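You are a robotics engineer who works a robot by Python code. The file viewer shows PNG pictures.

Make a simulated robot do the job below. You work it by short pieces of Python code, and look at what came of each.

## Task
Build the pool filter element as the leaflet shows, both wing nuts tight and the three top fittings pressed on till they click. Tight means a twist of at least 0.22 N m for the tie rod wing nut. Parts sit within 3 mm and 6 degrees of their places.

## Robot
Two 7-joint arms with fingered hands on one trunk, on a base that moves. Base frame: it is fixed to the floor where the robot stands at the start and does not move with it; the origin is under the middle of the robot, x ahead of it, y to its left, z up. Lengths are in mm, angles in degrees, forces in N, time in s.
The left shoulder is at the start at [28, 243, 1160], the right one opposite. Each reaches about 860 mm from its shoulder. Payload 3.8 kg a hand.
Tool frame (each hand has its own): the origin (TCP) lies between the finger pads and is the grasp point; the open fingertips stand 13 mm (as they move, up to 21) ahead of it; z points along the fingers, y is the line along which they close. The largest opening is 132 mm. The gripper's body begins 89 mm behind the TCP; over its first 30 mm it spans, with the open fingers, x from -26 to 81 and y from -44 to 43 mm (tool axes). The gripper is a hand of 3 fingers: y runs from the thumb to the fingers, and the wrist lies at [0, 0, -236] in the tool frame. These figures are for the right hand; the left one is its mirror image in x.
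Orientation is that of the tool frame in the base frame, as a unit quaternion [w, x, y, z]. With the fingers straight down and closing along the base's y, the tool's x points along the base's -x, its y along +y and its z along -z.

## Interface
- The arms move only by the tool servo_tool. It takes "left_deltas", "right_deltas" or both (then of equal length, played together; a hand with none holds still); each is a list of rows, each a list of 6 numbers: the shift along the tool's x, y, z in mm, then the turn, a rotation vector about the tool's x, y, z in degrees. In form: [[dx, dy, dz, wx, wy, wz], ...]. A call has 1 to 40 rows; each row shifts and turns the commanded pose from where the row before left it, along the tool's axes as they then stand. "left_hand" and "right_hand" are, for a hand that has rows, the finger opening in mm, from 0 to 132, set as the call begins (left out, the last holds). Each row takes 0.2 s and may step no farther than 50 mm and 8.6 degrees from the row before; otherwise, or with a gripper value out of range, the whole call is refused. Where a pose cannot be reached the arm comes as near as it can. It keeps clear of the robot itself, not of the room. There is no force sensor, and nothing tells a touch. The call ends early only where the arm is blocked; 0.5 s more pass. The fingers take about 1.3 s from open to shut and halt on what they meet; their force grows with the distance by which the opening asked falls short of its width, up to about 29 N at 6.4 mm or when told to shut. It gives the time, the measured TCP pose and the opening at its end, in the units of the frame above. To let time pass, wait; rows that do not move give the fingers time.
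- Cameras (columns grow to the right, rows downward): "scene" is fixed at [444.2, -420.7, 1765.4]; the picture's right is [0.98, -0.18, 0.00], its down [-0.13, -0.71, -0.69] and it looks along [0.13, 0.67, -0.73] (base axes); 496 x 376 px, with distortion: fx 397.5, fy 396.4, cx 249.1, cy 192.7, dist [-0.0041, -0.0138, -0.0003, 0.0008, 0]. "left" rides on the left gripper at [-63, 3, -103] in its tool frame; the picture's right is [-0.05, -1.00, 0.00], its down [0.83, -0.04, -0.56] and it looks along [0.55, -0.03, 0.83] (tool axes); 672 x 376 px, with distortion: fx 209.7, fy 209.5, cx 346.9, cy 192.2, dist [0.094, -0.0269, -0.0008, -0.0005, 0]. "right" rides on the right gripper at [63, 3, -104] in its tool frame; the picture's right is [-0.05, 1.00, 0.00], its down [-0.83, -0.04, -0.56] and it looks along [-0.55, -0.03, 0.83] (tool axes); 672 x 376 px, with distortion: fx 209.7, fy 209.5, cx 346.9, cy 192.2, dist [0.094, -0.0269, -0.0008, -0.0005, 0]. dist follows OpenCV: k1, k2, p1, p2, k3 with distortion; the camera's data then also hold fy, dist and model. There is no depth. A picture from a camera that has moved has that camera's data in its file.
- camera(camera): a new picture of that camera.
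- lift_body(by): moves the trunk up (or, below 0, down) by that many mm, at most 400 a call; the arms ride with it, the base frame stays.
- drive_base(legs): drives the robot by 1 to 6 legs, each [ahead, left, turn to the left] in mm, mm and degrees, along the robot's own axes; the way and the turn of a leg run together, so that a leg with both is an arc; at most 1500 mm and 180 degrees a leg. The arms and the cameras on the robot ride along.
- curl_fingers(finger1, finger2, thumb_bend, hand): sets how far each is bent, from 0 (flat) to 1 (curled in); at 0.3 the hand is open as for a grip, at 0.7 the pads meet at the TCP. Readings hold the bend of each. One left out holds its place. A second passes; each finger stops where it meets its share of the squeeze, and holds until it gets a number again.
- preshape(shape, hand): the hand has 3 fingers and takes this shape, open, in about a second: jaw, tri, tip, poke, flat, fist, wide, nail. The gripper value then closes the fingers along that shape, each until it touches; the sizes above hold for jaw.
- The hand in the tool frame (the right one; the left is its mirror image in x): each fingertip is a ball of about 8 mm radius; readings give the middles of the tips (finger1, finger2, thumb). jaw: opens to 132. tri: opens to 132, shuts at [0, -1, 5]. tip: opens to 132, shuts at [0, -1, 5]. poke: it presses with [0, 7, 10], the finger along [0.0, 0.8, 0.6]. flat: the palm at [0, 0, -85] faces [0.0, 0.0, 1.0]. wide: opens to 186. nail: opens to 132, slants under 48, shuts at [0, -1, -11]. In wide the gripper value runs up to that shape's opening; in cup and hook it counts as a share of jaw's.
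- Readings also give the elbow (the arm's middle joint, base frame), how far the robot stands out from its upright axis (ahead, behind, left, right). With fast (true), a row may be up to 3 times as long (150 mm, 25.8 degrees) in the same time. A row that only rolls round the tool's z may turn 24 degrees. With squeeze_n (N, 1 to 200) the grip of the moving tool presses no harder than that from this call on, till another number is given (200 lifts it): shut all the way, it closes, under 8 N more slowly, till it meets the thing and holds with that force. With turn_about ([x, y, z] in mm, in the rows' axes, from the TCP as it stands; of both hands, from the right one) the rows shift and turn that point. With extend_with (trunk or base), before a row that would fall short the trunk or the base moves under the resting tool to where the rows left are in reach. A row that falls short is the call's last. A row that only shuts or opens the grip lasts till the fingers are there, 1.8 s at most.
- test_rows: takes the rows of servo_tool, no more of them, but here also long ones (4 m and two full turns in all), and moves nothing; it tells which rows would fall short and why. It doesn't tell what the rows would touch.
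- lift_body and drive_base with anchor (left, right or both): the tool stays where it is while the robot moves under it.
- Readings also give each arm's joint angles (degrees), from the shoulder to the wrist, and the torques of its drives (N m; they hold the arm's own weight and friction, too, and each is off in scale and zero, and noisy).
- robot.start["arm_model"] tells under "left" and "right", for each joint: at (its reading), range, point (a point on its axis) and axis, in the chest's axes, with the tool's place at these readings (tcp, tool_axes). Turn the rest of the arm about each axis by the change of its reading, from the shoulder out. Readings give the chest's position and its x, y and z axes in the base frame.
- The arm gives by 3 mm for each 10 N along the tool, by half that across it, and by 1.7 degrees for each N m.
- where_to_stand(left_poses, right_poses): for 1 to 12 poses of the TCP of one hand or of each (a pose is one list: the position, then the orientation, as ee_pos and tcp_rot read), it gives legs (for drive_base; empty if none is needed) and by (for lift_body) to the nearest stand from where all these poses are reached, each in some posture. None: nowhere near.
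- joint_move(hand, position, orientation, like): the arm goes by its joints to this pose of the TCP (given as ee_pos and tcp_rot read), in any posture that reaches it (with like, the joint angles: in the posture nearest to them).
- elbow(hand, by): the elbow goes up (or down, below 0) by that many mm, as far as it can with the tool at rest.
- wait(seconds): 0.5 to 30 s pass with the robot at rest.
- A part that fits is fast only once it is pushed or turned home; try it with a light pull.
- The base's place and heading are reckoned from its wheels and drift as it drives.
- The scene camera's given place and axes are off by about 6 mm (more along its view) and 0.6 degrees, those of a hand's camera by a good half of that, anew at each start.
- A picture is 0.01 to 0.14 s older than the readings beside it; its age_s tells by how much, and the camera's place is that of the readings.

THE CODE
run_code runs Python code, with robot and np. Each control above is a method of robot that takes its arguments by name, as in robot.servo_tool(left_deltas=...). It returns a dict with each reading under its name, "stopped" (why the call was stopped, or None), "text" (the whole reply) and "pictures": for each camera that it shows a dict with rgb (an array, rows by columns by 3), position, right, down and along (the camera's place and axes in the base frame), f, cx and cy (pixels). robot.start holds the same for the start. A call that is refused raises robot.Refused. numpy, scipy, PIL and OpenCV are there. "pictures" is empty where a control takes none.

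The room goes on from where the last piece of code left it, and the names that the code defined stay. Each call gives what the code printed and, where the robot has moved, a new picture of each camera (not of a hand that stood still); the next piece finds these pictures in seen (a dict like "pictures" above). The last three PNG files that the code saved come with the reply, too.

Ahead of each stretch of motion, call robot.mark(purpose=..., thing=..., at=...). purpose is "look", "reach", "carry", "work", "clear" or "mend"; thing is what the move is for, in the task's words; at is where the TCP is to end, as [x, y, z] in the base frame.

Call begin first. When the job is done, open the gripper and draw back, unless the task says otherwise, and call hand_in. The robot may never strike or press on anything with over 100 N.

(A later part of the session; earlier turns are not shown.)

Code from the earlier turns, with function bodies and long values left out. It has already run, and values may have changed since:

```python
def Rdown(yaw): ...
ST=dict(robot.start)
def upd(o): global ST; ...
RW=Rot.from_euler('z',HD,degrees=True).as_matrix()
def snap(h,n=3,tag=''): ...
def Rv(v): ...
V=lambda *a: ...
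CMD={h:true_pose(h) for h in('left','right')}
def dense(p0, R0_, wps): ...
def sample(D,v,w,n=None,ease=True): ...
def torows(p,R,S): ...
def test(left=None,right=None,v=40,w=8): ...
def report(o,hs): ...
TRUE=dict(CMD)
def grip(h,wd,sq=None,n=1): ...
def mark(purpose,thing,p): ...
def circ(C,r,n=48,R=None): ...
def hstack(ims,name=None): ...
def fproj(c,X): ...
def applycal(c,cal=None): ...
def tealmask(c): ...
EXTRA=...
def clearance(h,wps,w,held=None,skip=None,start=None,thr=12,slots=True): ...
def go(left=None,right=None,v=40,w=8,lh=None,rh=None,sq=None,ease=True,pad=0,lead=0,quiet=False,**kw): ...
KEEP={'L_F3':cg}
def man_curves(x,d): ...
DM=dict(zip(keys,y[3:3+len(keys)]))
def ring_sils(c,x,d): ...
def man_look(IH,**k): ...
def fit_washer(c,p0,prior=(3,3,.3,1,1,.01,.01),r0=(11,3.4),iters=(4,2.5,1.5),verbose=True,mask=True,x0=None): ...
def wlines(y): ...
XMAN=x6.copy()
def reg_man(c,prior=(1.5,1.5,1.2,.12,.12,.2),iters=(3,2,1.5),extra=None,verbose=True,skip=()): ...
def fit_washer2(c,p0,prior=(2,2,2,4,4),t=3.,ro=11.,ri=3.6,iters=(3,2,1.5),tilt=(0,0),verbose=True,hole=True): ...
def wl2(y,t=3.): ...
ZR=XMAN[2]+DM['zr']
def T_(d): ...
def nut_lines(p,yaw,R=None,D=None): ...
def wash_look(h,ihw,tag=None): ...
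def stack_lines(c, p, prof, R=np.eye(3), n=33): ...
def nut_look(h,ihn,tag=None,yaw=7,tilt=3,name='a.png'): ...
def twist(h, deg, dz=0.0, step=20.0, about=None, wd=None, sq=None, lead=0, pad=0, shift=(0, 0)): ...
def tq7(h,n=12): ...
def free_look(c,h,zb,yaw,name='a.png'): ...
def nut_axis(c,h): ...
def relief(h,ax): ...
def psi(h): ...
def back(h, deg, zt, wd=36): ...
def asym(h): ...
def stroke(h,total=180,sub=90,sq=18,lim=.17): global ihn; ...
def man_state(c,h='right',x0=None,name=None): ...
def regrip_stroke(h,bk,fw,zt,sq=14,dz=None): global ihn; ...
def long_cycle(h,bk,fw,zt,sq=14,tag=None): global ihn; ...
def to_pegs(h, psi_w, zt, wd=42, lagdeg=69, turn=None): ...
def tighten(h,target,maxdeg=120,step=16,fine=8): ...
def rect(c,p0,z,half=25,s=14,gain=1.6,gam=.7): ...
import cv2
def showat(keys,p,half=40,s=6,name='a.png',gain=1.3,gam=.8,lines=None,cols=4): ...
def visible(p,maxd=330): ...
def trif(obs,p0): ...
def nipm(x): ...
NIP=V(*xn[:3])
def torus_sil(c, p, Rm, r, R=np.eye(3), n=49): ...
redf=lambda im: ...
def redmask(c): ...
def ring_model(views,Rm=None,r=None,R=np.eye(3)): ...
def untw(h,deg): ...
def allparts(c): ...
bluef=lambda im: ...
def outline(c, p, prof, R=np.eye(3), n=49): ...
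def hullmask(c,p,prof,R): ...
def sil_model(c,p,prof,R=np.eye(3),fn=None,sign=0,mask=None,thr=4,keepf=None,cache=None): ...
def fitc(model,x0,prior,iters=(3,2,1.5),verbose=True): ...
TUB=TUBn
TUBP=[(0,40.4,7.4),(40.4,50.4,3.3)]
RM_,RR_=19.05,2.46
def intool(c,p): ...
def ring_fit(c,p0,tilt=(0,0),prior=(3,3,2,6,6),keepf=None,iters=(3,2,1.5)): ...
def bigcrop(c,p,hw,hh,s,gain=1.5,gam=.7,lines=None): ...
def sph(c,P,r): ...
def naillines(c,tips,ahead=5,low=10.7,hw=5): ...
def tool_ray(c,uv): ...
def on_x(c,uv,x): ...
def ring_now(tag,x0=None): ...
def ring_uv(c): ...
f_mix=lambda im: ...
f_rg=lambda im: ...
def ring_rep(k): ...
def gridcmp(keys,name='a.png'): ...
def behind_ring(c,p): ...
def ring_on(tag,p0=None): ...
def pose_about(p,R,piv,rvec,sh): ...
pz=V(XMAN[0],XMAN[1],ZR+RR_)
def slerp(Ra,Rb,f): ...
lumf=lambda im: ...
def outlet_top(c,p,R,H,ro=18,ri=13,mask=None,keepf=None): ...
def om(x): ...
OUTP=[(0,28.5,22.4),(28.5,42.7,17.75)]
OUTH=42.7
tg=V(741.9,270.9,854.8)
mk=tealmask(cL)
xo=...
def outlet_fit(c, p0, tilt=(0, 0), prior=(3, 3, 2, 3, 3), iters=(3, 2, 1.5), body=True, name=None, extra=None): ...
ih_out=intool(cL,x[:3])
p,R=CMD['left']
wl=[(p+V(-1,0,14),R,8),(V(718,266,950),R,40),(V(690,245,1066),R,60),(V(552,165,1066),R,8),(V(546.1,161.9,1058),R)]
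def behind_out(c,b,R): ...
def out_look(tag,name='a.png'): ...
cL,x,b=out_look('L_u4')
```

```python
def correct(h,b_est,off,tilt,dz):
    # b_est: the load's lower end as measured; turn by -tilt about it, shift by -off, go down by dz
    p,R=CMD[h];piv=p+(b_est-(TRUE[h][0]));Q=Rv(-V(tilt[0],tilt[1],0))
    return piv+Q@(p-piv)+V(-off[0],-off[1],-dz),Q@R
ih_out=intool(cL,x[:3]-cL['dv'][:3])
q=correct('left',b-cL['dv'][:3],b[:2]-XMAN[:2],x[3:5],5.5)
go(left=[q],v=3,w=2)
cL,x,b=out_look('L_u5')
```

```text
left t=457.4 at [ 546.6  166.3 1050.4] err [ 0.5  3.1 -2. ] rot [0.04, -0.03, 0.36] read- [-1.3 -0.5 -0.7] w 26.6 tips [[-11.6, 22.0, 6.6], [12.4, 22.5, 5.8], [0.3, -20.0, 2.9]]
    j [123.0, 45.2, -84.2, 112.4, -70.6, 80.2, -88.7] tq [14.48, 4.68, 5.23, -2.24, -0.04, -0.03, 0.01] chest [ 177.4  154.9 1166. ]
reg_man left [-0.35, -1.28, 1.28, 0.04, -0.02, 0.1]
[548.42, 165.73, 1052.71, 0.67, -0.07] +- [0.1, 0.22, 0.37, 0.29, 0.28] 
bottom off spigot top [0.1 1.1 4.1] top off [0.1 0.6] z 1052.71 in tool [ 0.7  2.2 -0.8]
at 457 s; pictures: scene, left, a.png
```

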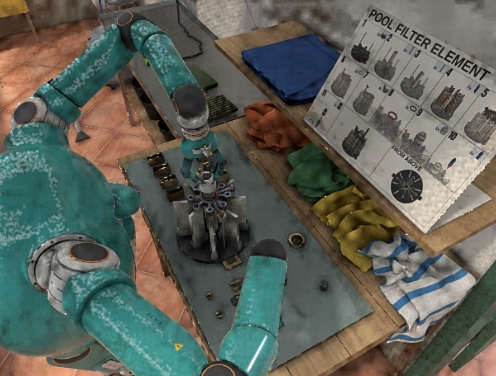

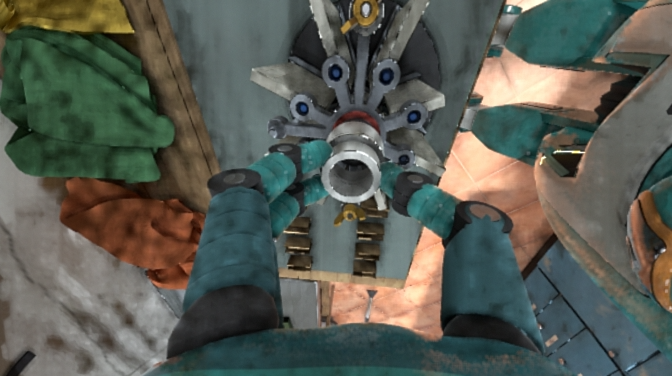

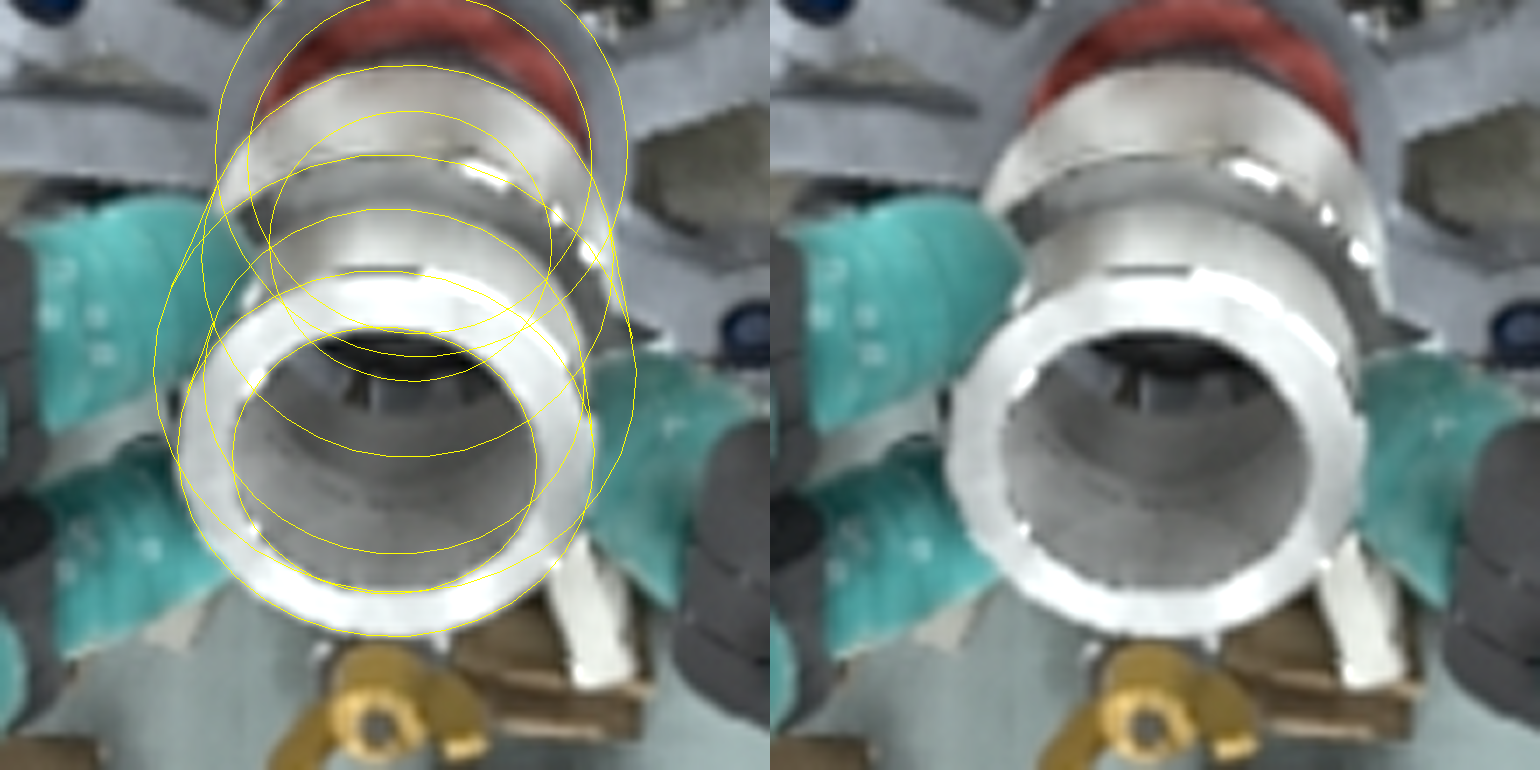

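```python
p,R=CMD['left']
go(left=[(p+V(-.1,-.6,-2),R,1),(p+V(-.1,-.6,-10),R)],v=3.5)
cL,x,b=out_look('L_u6')
```

```text
left t=458.4 at [ 545.8  164.4 1039.9] err [-0.2  1.8 -2.6] rot [0.09, -0.0, 0.39] read- [0.1 0.2 0. ] w 24.3 tips [[-11.6, 18.7, 3.7], [12.1, 17.2, 2.9], [0.3, -18.0, 2.5]]
    j [122.2, 44.6, -84.7, 112.7, -71.8, 79.5, -88.1] tq [13.7, 3.87, 4.81, -1.9, -0.13, -0.17, 0.03] chest [ 177.4  155.  1166. ]
reg_man left [1.11, -0.58, 1.69, 0.06, 0.02, 0.1]
[547.84, 162.48, 1042.36, 4.48, -1.52] +- [0.15, 0.24, 0.43, 0.28, 0.33] 
bottom off spigot top [ 0.7  0.7 -6.1] top off [-0.5 -2.7] z 1042.36 in tool [-1.3  1.  -0.7]
at 458 s; pictures: scene, left, a.png
```

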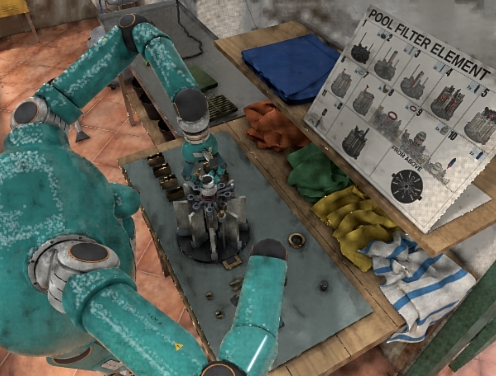

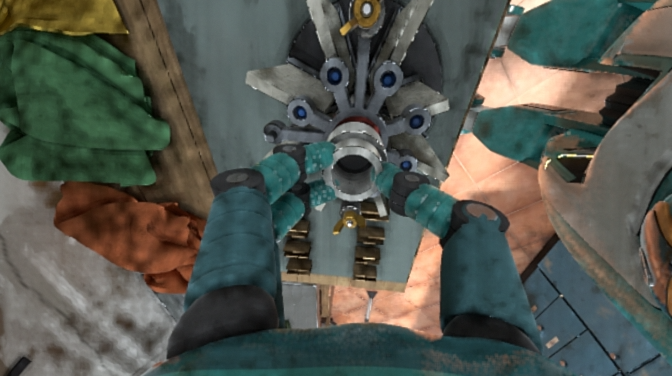

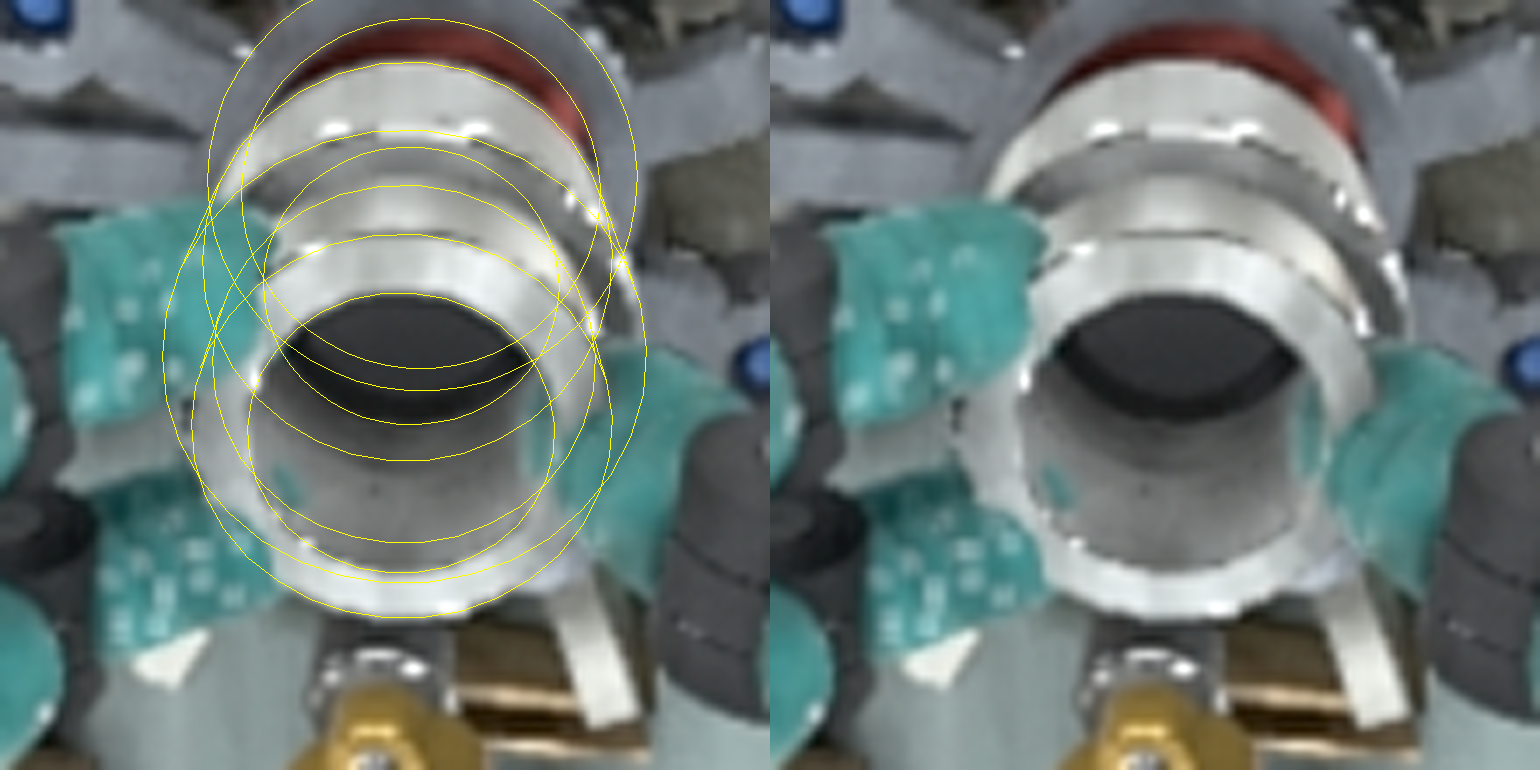

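```python
p,R=CMD['left']
go(left=[(p+V(.3,1.5,0),R)],v=3,sq=9,pad=2)
cL,x,b=out_look('L_u7')
```

```text
left t=459.4 at [ 546.7  166.1 1040.4] err [ 0.4  2.  -2. ] rot [-0.05, 0.08, 0.35] read- [-1.4  0.4 -0.5] w 23.8 tips [[-11.9, 20.0, 5.0], [11.7, 18.1, 4.2], [0.2, -19.2, 2.7]]
    j [121.9, 44.9, -84.8, 112.7, -71.9, 79.4, -88.4] tq [14.44, 4.98, 5.02, -2.05, -0.33, 0.14, 0.07] chest [ 177.3  154.8 1166. ]
reg_man left [1.17, -0.76, 0.5, 0.05, -0.01, 0.07]
[548.99, 164.39, 1040.65, 2.53, -0.21] +- [0.12, 0.22, 0.41, 0.27, 0.26] 
bottom off spigot top [ 0.8  1.1 -7.9] top off [ 0.7 -0.8] z 1040.65 in tool [-1.   1.   0.4]
at 459 s; pictures: scene, a.png
```

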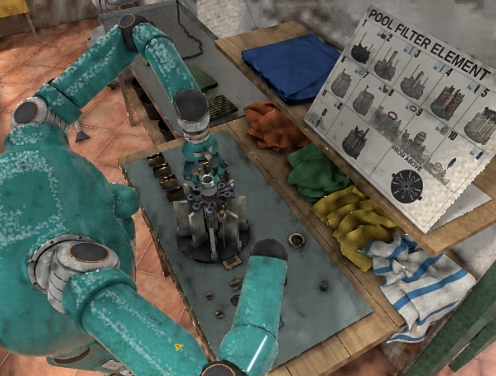

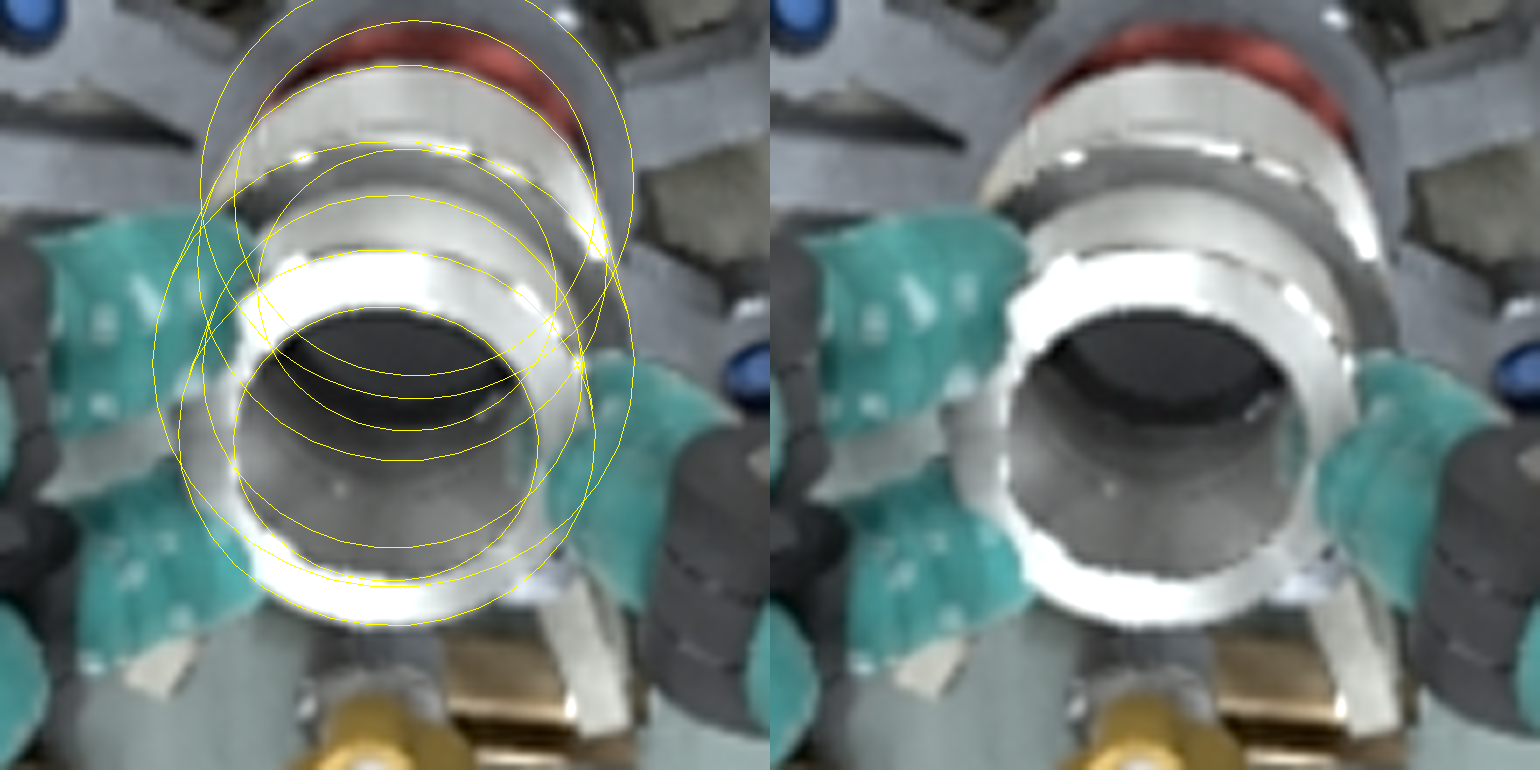

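```python
p,R=CMD['left']
q=pose_about(p,R,p+V(0,0,-5),V(-1,2.4,0),V(-.7,.7,-12))
mark('work','outlet fitting',V(547.5,165,1023))
go(left=[q],v=4.5,w=2)
cL,x,b=out_look('L_u8')
```

```text
left t=460.6 at [ 546.3  167.3 1026.4] err [ 0.5  2.4 -4. ] rot [0.11, -0.17, 0.55] read- [-1.2  1.4  0.3] w 23.6 tips [[-12.2, 19.7, 4.5], [12.0, 17.2, 4.4], [0.1, -17.9, 2.3]]
    j [119.8, 45.1, -84.9, 112.4, -71.8, 78.4, -89.5] tq [14.36, 4.94, 5.38, -2.3, 0.11, 0.06, -0.01] chest [ 177.6  155.  1166. ]
reg_man left [1.21, -0.54, 1.48, 0.02, -0.01, 0.04]
[548.94, 165.61, 1027.03, 0.47, 1.33] +- [0.17, 0.27, 0.48, 0.32, 0.32] 
bottom off spigot top [ -0.4   0.8 -21.6] top off [0.6 0.5] z 1027.03 in tool [-1.1  1.4  0.9]
at 461 s; pictures: scene, left, a.png
```

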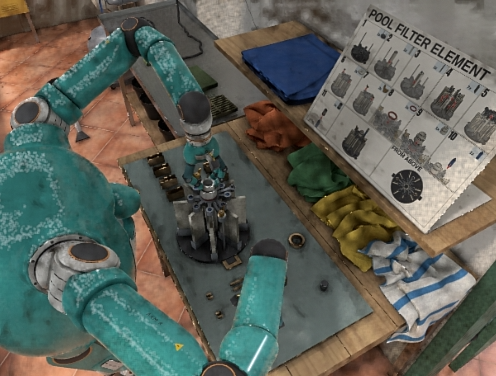

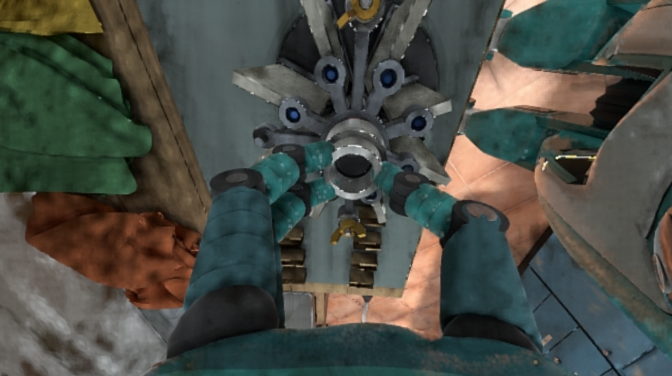

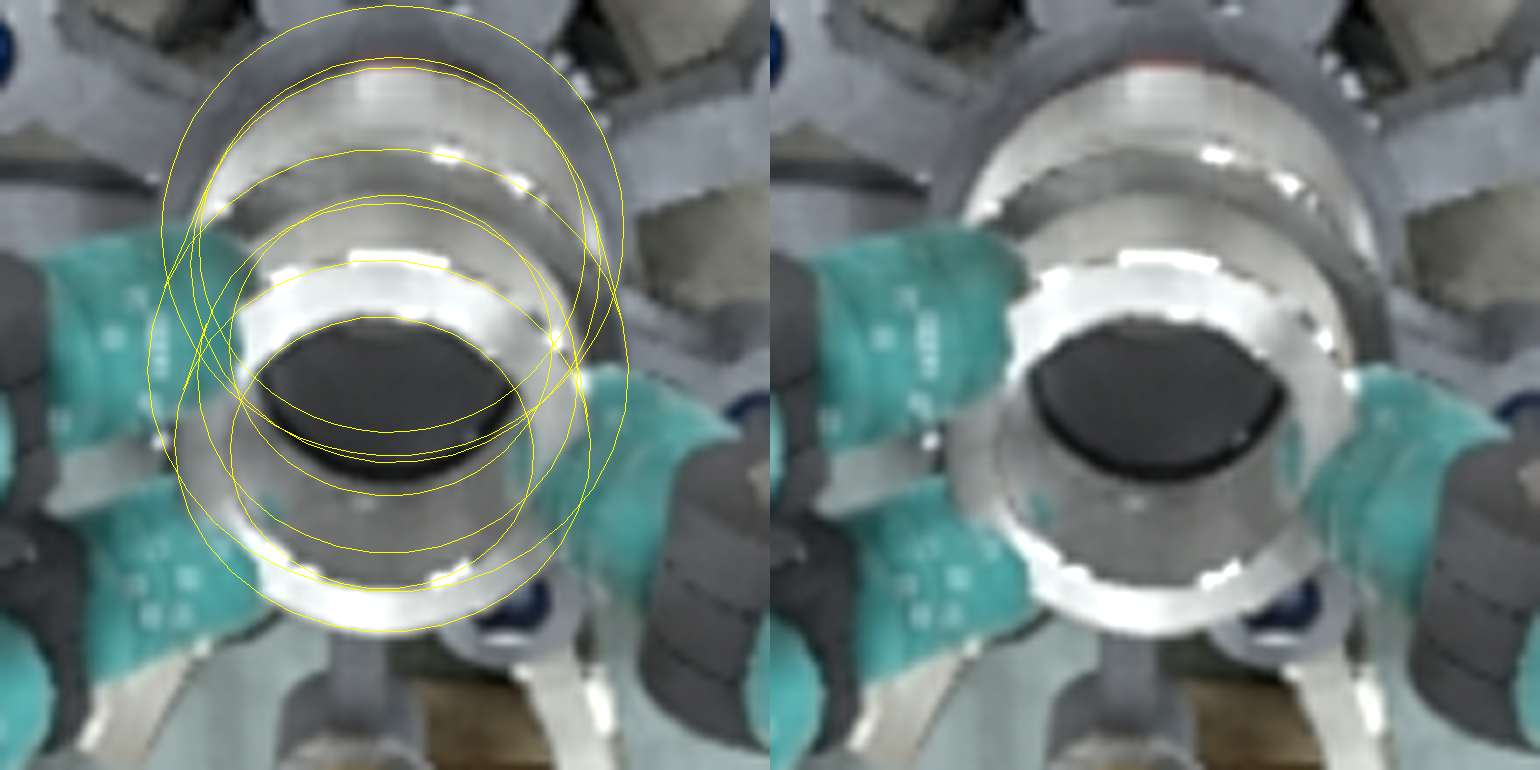

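```python
def armJ(h):
    m=robot.start['arm_model'][h];q=np.array(ST[h+'_joint angles']);Rr=np.eye(3);t=np.zeros(3);ax=[];pt=[]
    for i in range(7):
        a=Rr@np.array(m['axis'][i]);a/=np.linalg.norm(a);p=Rr@np.array(m['point'][i])+t;ax.append(a);pt.append(p)
        Q=Rv(a*(q[i]-m['at'][i]));Rr=Q@Rr;t=Q@(t-p)+p
    tcp=Rr@np.array(m['tcp'])+t;A=RW.T@np.array(ST['chest axes']).T
    return np.array([A@np.cross(a,tcp-p)/1000 for a,p in zip(ax,pt)])
def force(h,tq0):
    J=armJ(h);d=np.array(ST[h+'_joint torques'])-tq0;w=1/np.array([.45,.45,.4,.35,.2,.2,1.])
    return -np.linalg.lstsq(J*w[:,None],d*w,rcond=None)[0]   # force on the hand
print(np.round(armJ('left'),2))
TQ0=np.array([14.25,4.65,5.15,-2.15,0,0,0])
p,R=CMD['left']
go(left=[(p+V(0,0,-8),R)],v=3)
print('force',force('left',TQ0))
cL,x,b=out_look('L_u9')
```

```text
[[ 0.1 -0.1  0.3]
 [ 0.2  0.2  0.1]
 [-0.  -0.3  0.3]
 [-0.3  0.1 -0.1]
 [-0.2  0.  -0. ]
 [ 0.   0.2 -0. ]
 [ 0.   0.   0. ]]
left t=461.7 at [ 546.9  167.8 1022.5] err [1.  2.9 0.1] rot [0.1, -0.52, 0.38] read- [-1.1  0.6 -0.3] w 24.4 tips [[-11.5, 19.6, 3.7], [12.0, 17.2, 4.4], [0.0, -19.1, 3.6]]
    j [119.4, 45.0, -85.2, 112.7, -72.5, 78.0, -89.1] tq [11.44, 1.23, 2.82, -0.38, 0.21, -0.8, 0.04] chest [ 176.1  155.7 1168.1]
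force [ 1.5  3.8 10.7]
reg_man left [0.68, -0.68, 1.8, 0.01, -0.02, 0.26]
[548.53, 165.93, 1023.98, 0.53, 0.1] +- [0.14, 0.21, 0.41, 0.27, 0.27] 
bottom off spigot top [  0.1   1.2 -24.6] top off [0.2 0.8] z 1023.98 in tool [-1.2  0.9  0.4]
at 462 s; pictures: scene, left, a.png
```

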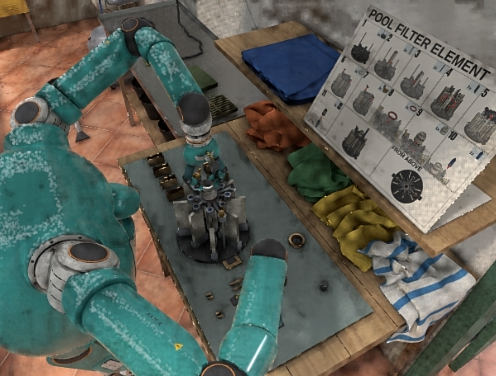

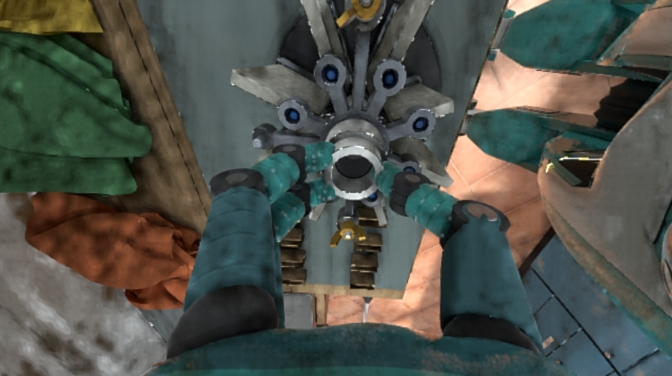

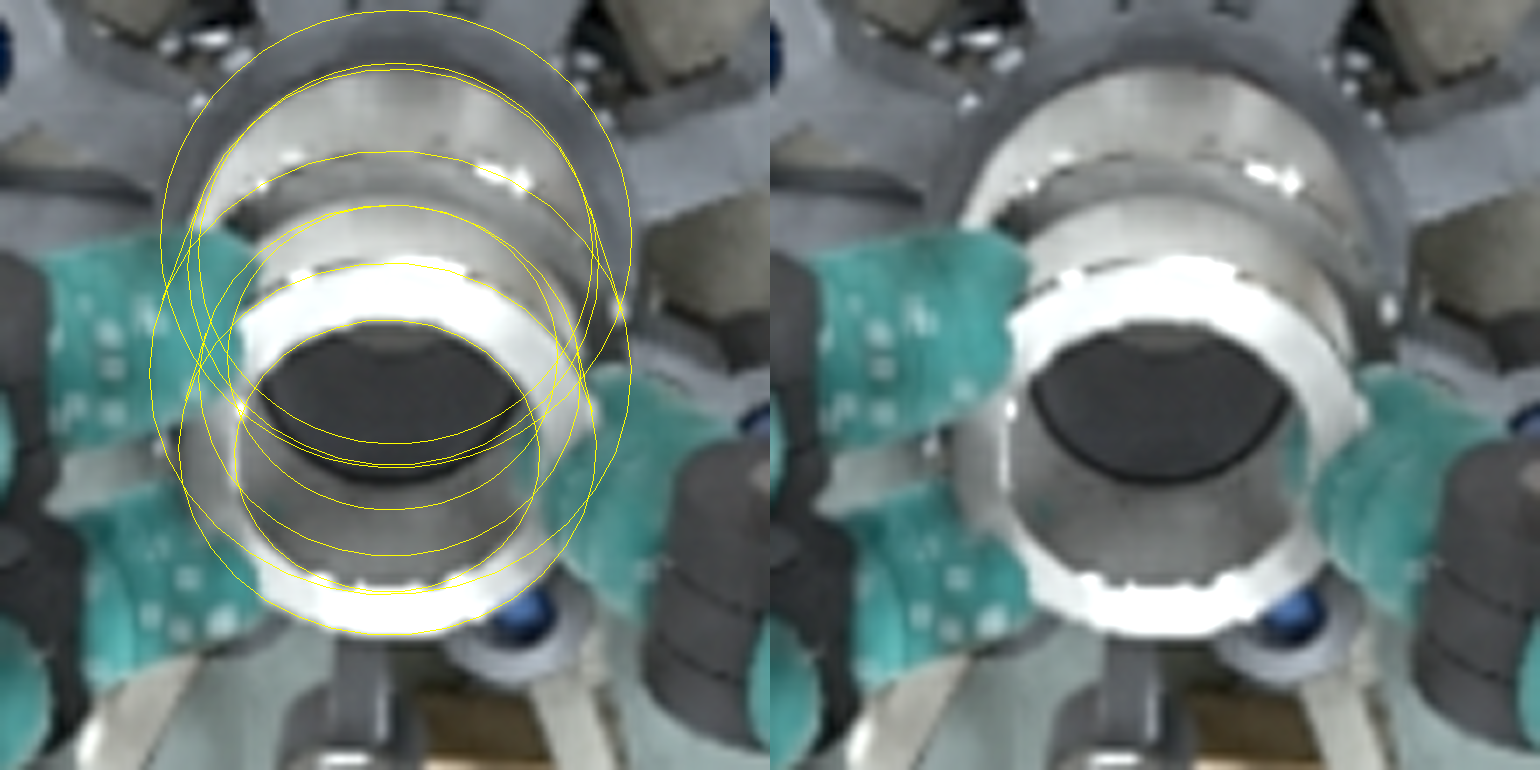

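```python
p,R=CMD['left']
go(left=[(p+V(0,.4,-5),R)],v=2.5)
print('force',force('left',TQ0))
cL,x,b=out_look('L_u10')
```

```text
left t=462.7 at [ 546.4  168.  1021.9] err [0.6 2.7 4.4] rot [-0.06, -0.74, 0.48] read- [-0.5  0.4 -0.2] w 25.2 tips [[-11.5, 19.6, 3.7], [12.0, 17.2, 4.4], [0.0, -19.1, 3.6]]
    j [119.3, 45.1, -85.1, 112.8, -72.8, 77.9, -89.1] tq [6.65, 0.4, -0.09, 0.75, 0.01, -0.9, 0.03] chest [ 177.   156.3 1166.5]
force [ 0.4  4.1 22.5]
reg_man left [1.18, -1.08, 2.43, 0.02, -0.01, 0.12]
[548.63, 165.65, 1024.49, 0.66, 0.17] +- [0.15, 0.22, 0.41, 0.27, 0.28] 
bottom off spigot top [  0.2   1.  -24.1] top off [0.3 0.5] z 1024.49 in tool [-1.3  1.  -0.1]
at 463 s; pictures: scene, a.png
```

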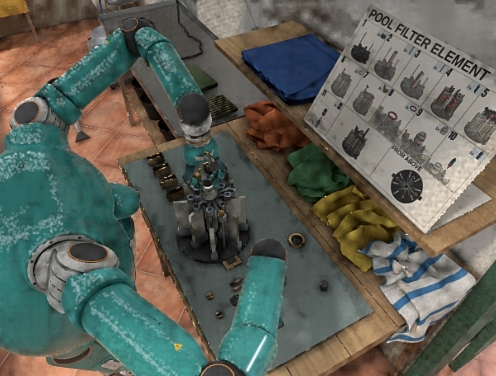

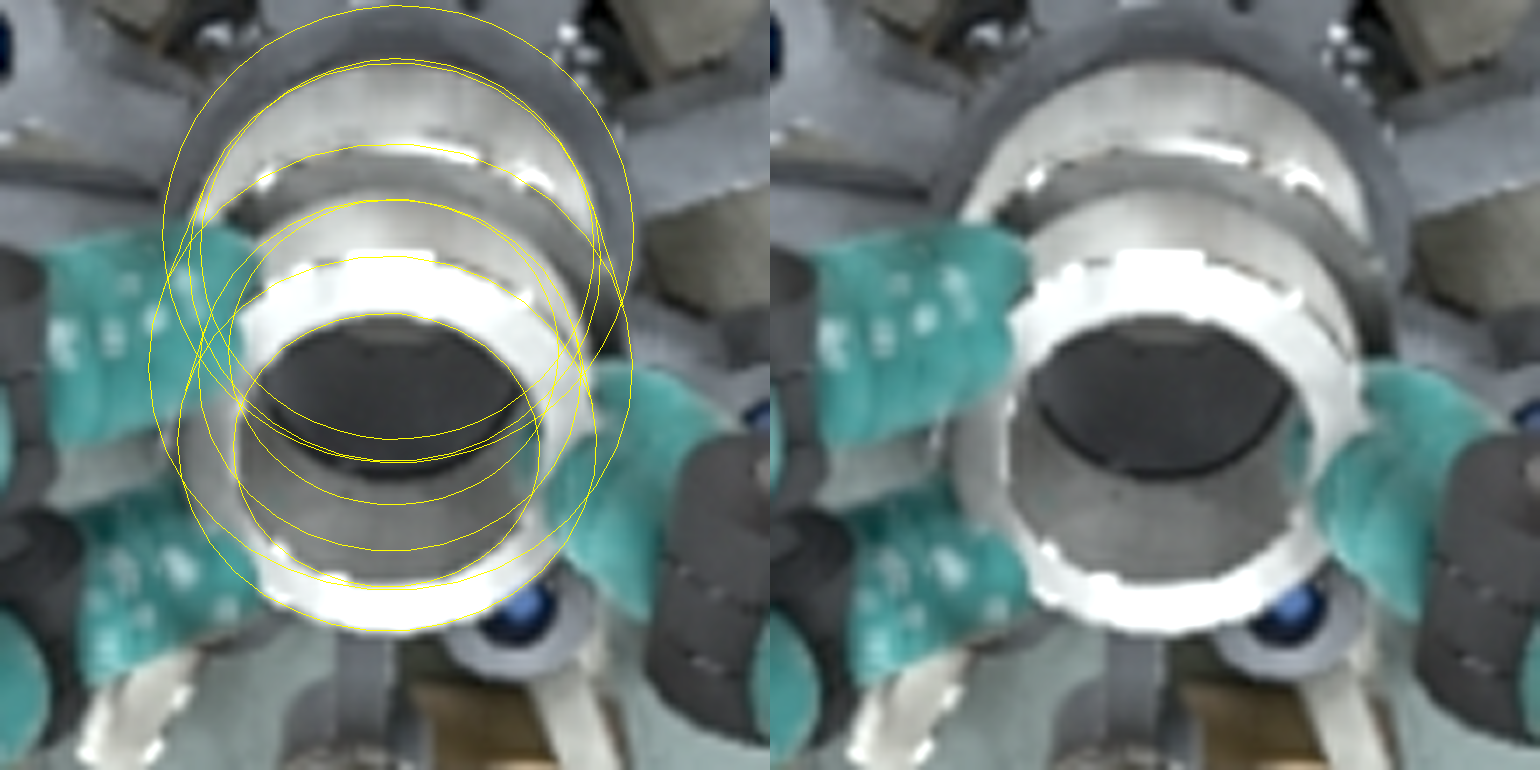

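```python
p,R=CMD['left']
S=[(p+V(0,0,-3.5),R),(p+V(0,0,-3.5),R),(p+V(0,0,1),R),(p+V(0,0,6),R),(p+V(0,0,9.8),R)]
o=upd(robot.servo_tool(left_deltas=torows(p,R,S)));CMD['left']=S[-1];report(o,['left'])
print('force',force('left',TQ0))
cL,x,b=out_look('L_u11')
```

```text
left t=464.2 at [ 545.8  167.4 1023.5] err [-0.   2.1 -3.8] rot [0.26, -0.26, 0.43] read- [-0.4  1.  -0.9] w 24.3 tips [[-11.7, 19.9, 4.2], [12.0, 17.2, 4.4], [0.6, -18.4, 2.9]]
    j [119.4, 45.0, -84.8, 112.7, -72.4, 78.4, -89.0] tq [14.06, 3.53, 6.17, -2.12, 0.08, -0.55, -0.03] chest [ 176.8  156.9 1166.6]
force [0.6 2.8 0.4]
reg_man left [1.4, -0.49, 1.54, -0.02, -0.04, 0.22]
[548.54, 165.69, 1024.45, 0.52, 0.27] +- [0.15, 0.21, 0.42, 0.27, 0.28] 
bottom off spigot top [  0.    0.9 -24.1] top off [0.2 0.5] z 1024.45 in tool [-1.2  1.3  0.6]
at 464 s; pictures: scene, a.png
```

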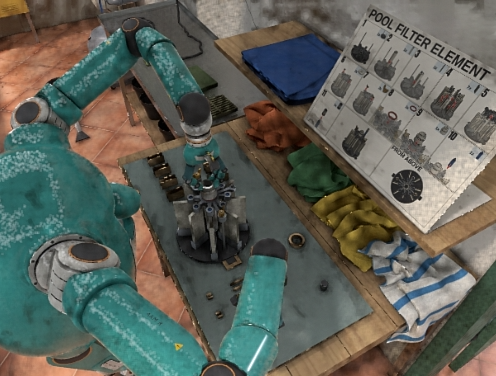

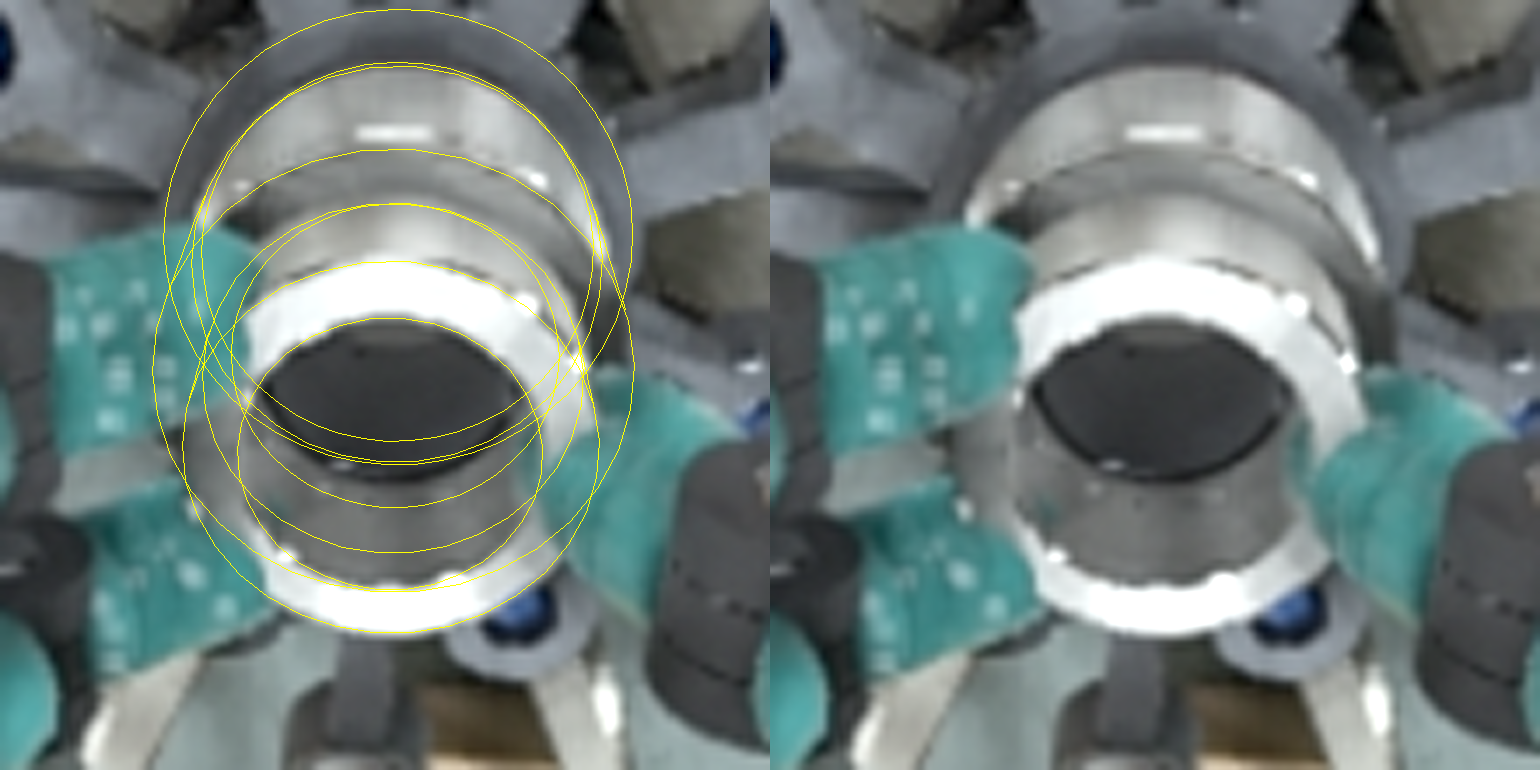

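```python
p,R=CMD['left']
go(left=[(p+V(0,0,2.3),R)],v=3)
print('force',force('left',TQ0))
cL,x,b=out_look('L_u12')
```

```text
left t=464.6 at [ 546.1  167.7 1024.3] err [ 0.2  2.4 -5.3] rot [0.23, -0.25, 0.4] read- [-0.4  0.2  0.8] w 24.0 tips [[-11.9, 19.7, 4.6], [12.0, 17.2, 4.4], [0.6, -18.4, 2.9]]
    j [119.4, 45.1, -84.7, 112.7, -72.2, 78.5, -89.1] tq [16.64, 5.61, 7.27, -2.7, -0.02, -0.18, 0.0] chest [ 177.   156.6 1166.7]
force [ 0.2  0.5 -6.8]
reg_man left [1.19, -0.71, 1.53, 0.01, 0.0, 0.2]
[549.57, 166.72, 1023.97, -0.94, 1.72] +- [0.38, 0.44, 0.7, 0.57, 0.59] 
bottom off spigot top [ -0.    0.9 -24.6] top off [1.2 1.6] z 1023.97 in tool [-0.2  2.3  1.9]
at 465 s; pictures: scene, a.png
```

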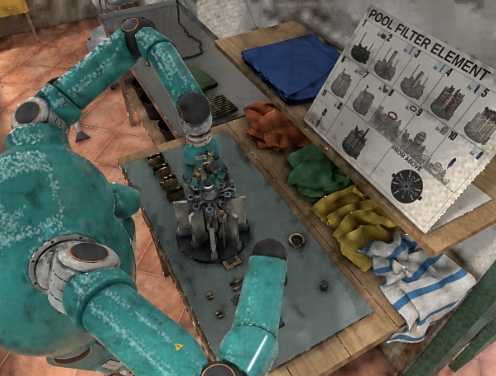

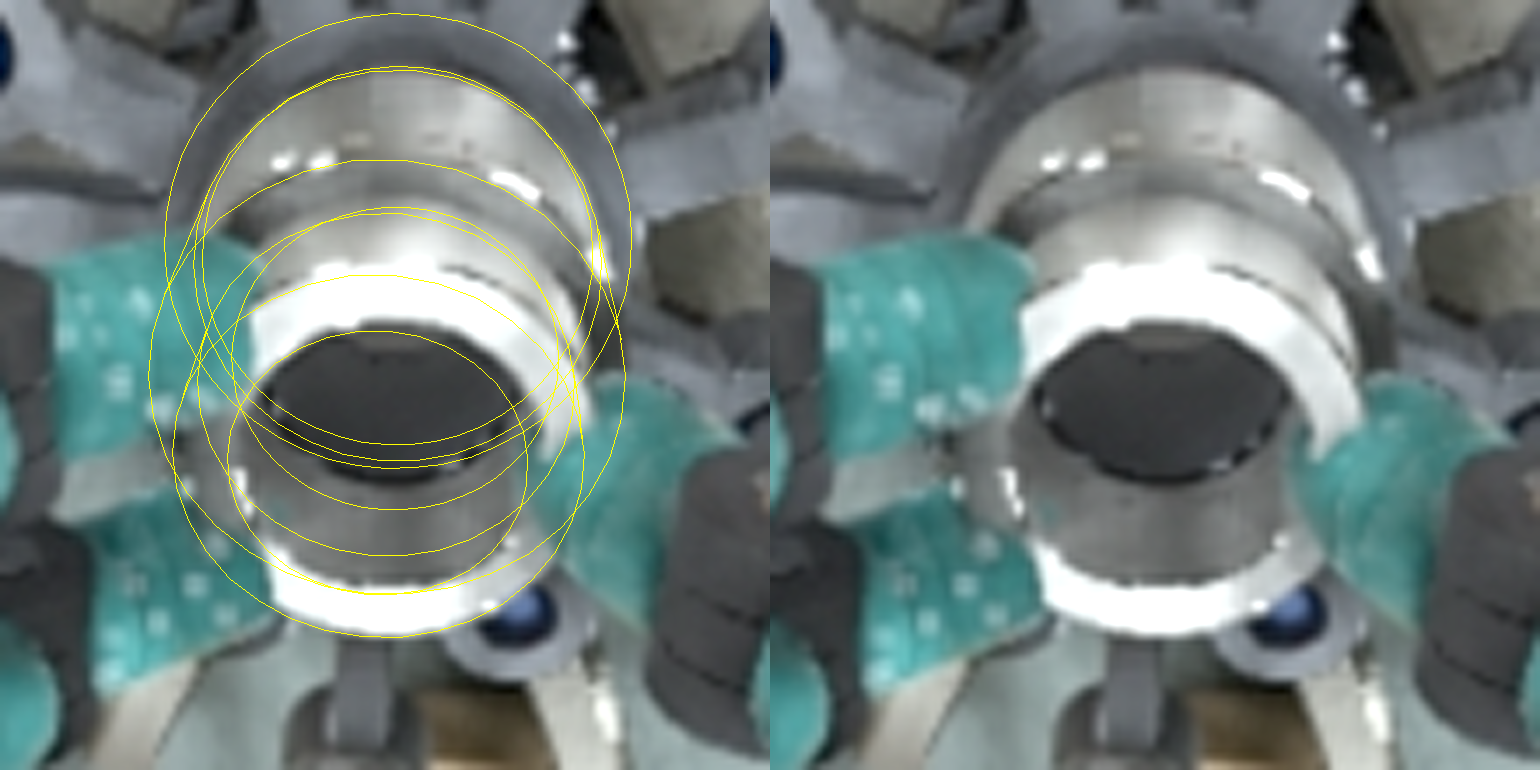

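```python
OUTS=V(548.5,165.5,981.5)
p,R=CMD['left']
park=(V(585,318,1050),Rdown(0))
mark('clear','outlet fitting',park[0])
q=p+V(0,0,-2.2)
D=dense(q,R,[(V(q[0],q[1],1062),Rdown(-90),14),(V(560,230,1066),Rdown(-60),30),park])
S=[(q,R),(q,R),(q,R)]+sample(D,30,8,None,True)
print(len(S),robot.test_rows(left_deltas=torows(p,R,S))['text'][:200])
o=upd(robot.servo_tool(left_deltas=torows(p,R,S),left_hand=60));CMD['left']=S[-1];report(o,['left'])
cL=applycal(snap('left',n=4));KEEP['L_u13']=cL
reg_man(cL,extra=behind_out(cL,OUTS,np.eye(3)),skip=('sp','si'))
L=stack_lines(cL,OUTS,OUTP)+stack_lines(cL,V(NIP[0],NIP[1],0),[(ZR,NIP[2],3.4)])+torus_sil(cL,pz,RM_,RR_)
hstack([bigcrop(cL,V(580,166,995),70,70,6,1.5,.7,L),bigcrop(cL,V(580,166,995),70,70,6,1.5,.7)],'a.png')
```

```text
17 every row is in reach
left fingertips at the last pose, as now bent (base frame): [[465.0, 505.0, 1042.0], [443.0, 495.0, 1043.0], [466.0, 465.0, 1044.0]]
left t=468.4 at [ 583.6  321.2 1046.2] err [-1.4  3.2 -3.8] rot [0.19, -0.13, 0.42] read- [ 1.9 -2.1 -0.4] w 58.9 tips [[-12.0, 37.8, 5.2], [11.6, 38.0, 6.3], [0.6, -38.6, 4.2]]
    j [123.4, 68.8, -96.2, 115.0, -66.7, 78.7, -23.2] tq [13.01, 1.35, 4.3, -2.51, -0.07, 0.05, 0.03] chest [ 176.9  155.7 1166.9]
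reg_man left [1.6, -0.97, 1.11, -0.08, 0.01, 0.1]
at 468 s; pictures: scene, left, a.png
```

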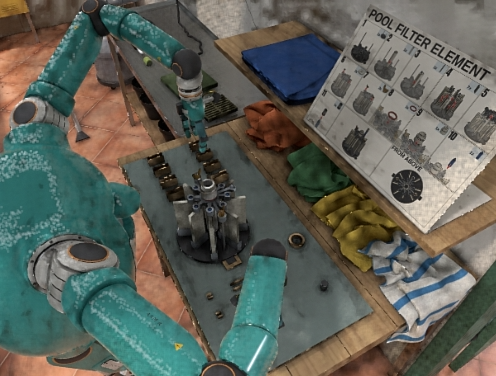

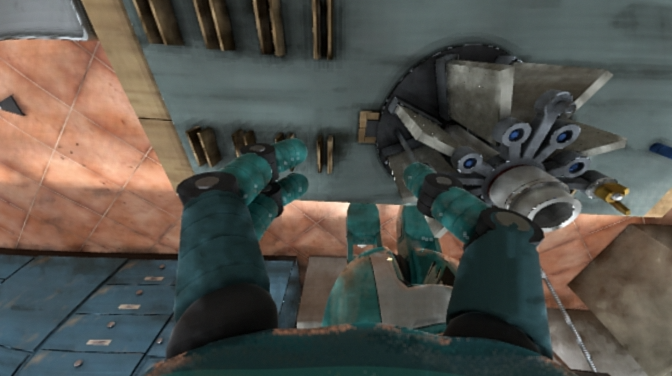

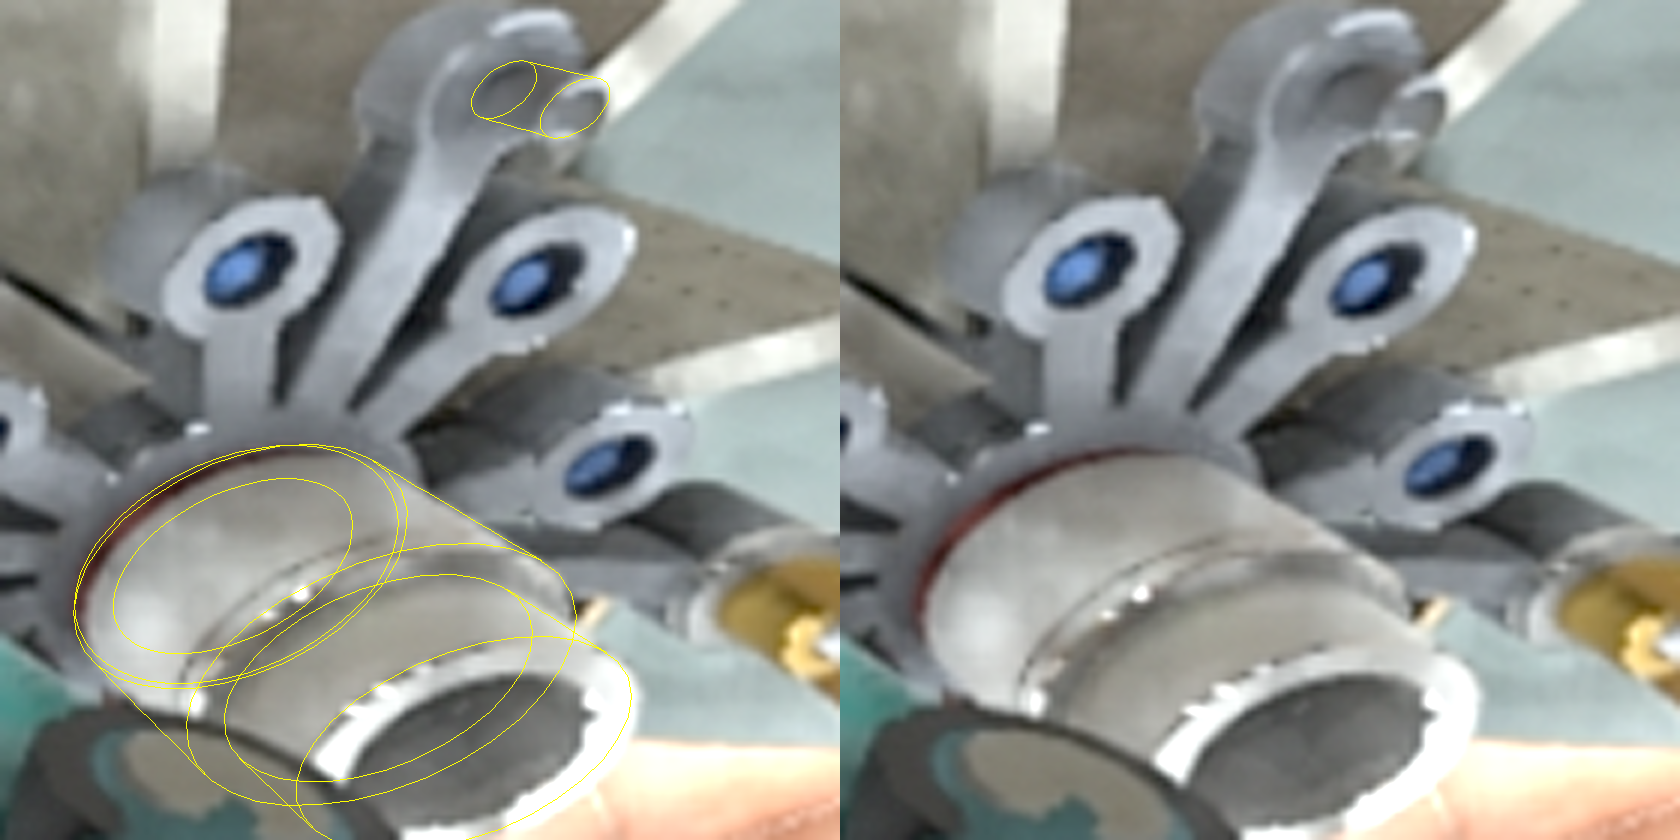

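```python
def tube_fit(c,b0,tilt=(0,0),prior=(3,3,1,2,2),iters=(3,2,1.5),name=None,keepf=None,views=None,extra=None,verbose=True):
    vs=[c]+(views or []);chs=[{} for _ in vs];mks=[tealmask(v) for v in vs]
    def m(x):
        R=Rv(V(x[3],x[4],0));out=[]
        for v,ch,mk in zip(vs,chs,mks): out+=sil_model(v,x[:3],TUBP,R,fn=bluef,sign=1,mask=mk,cache=ch,keepf=keepf,thr=3)
        return out
    x=fitc(m,np.r_[b0,tilt],prior,iters=iters,verbose=verbose);R=Rv(V(x[3],x[4],0))
    if name:
        ims=[]
        for v in vs: ims+=[bigcrop(v,x[:3]+V(0,0,22),40,45,6 if views else 9,1.5,.75,stack_lines(v,x[:3],TUBP,R)+(extra or [])),bigcrop(v,x[:3]+V(0,0,22),40,45,6 if views else 9,1.5,.75)]
        hstack(ims,name)
    return x,R
cR=applycal(snap('right',n=4));KEEP['R_b2']=cR
x,Rt=tube_fit(cR,TUB,prior=(3,3,.3,.1,.1));print(cR['tool'][0],CMD['right'][0])
assert np.linalg.norm(x[:2]-TUB[:2])<3
d=x[:3]+V(1.0,-2.0,30)-cR['tool'][0]
p,R=CMD['right'];tg=p+d;print(tg)
mark('reach','air bleed tube',x[:3]+V(1,-2,30))
go(right=[(tg+V(0,0,25),R,10),(tg,R)],v=18,rh=27)
cR=applycal(snap('right',n=4));KEEP['R_b3']=cR
x,Rt=tube_fit(cR,x[:3],prior=(3,3,1,.1,.1),name='a.png');print('tube base in tool',intool(cR,x[:3]))
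```

```text
[537.33, -170.33, 810.06, 0.01, -0.03] +- [0.18, 0.09, 0.29, 0.09, 0.1] 
[ 537.3 -171.9  894.2] [ 536. -171.  892.]
[ 537.1 -171.4  837.8]
right t=469.7 at [ 538.8 -171.5  840.7] err [ 1.8 -0.1  2.9] rot [0.11, -0.19, 0.04] read- [ 0.3  0.8 -0.7] w 27.0 tips [[12.5, 21.7, 4.4], [-11.7, 20.6, 5.8], [0.2, -22.2, 4.2]]
    j [67.9, 87.8, -74.2, 123.6, 81.8, -68.6, -36.1] tq [8.06, 8.21, 5.86, -0.14, -0.08, -0.08, 0.05] chest [ 176.8  155.6 1166.9]
[537.36, -170.44, 809.84, -0.04, 0.0] +- [0.29, 0.07, 0.44, 0.09, 0.1] 
tube base in tool [ 1.6  1.  30.9]
at 470 s; pictures: scene, right, a.png
```

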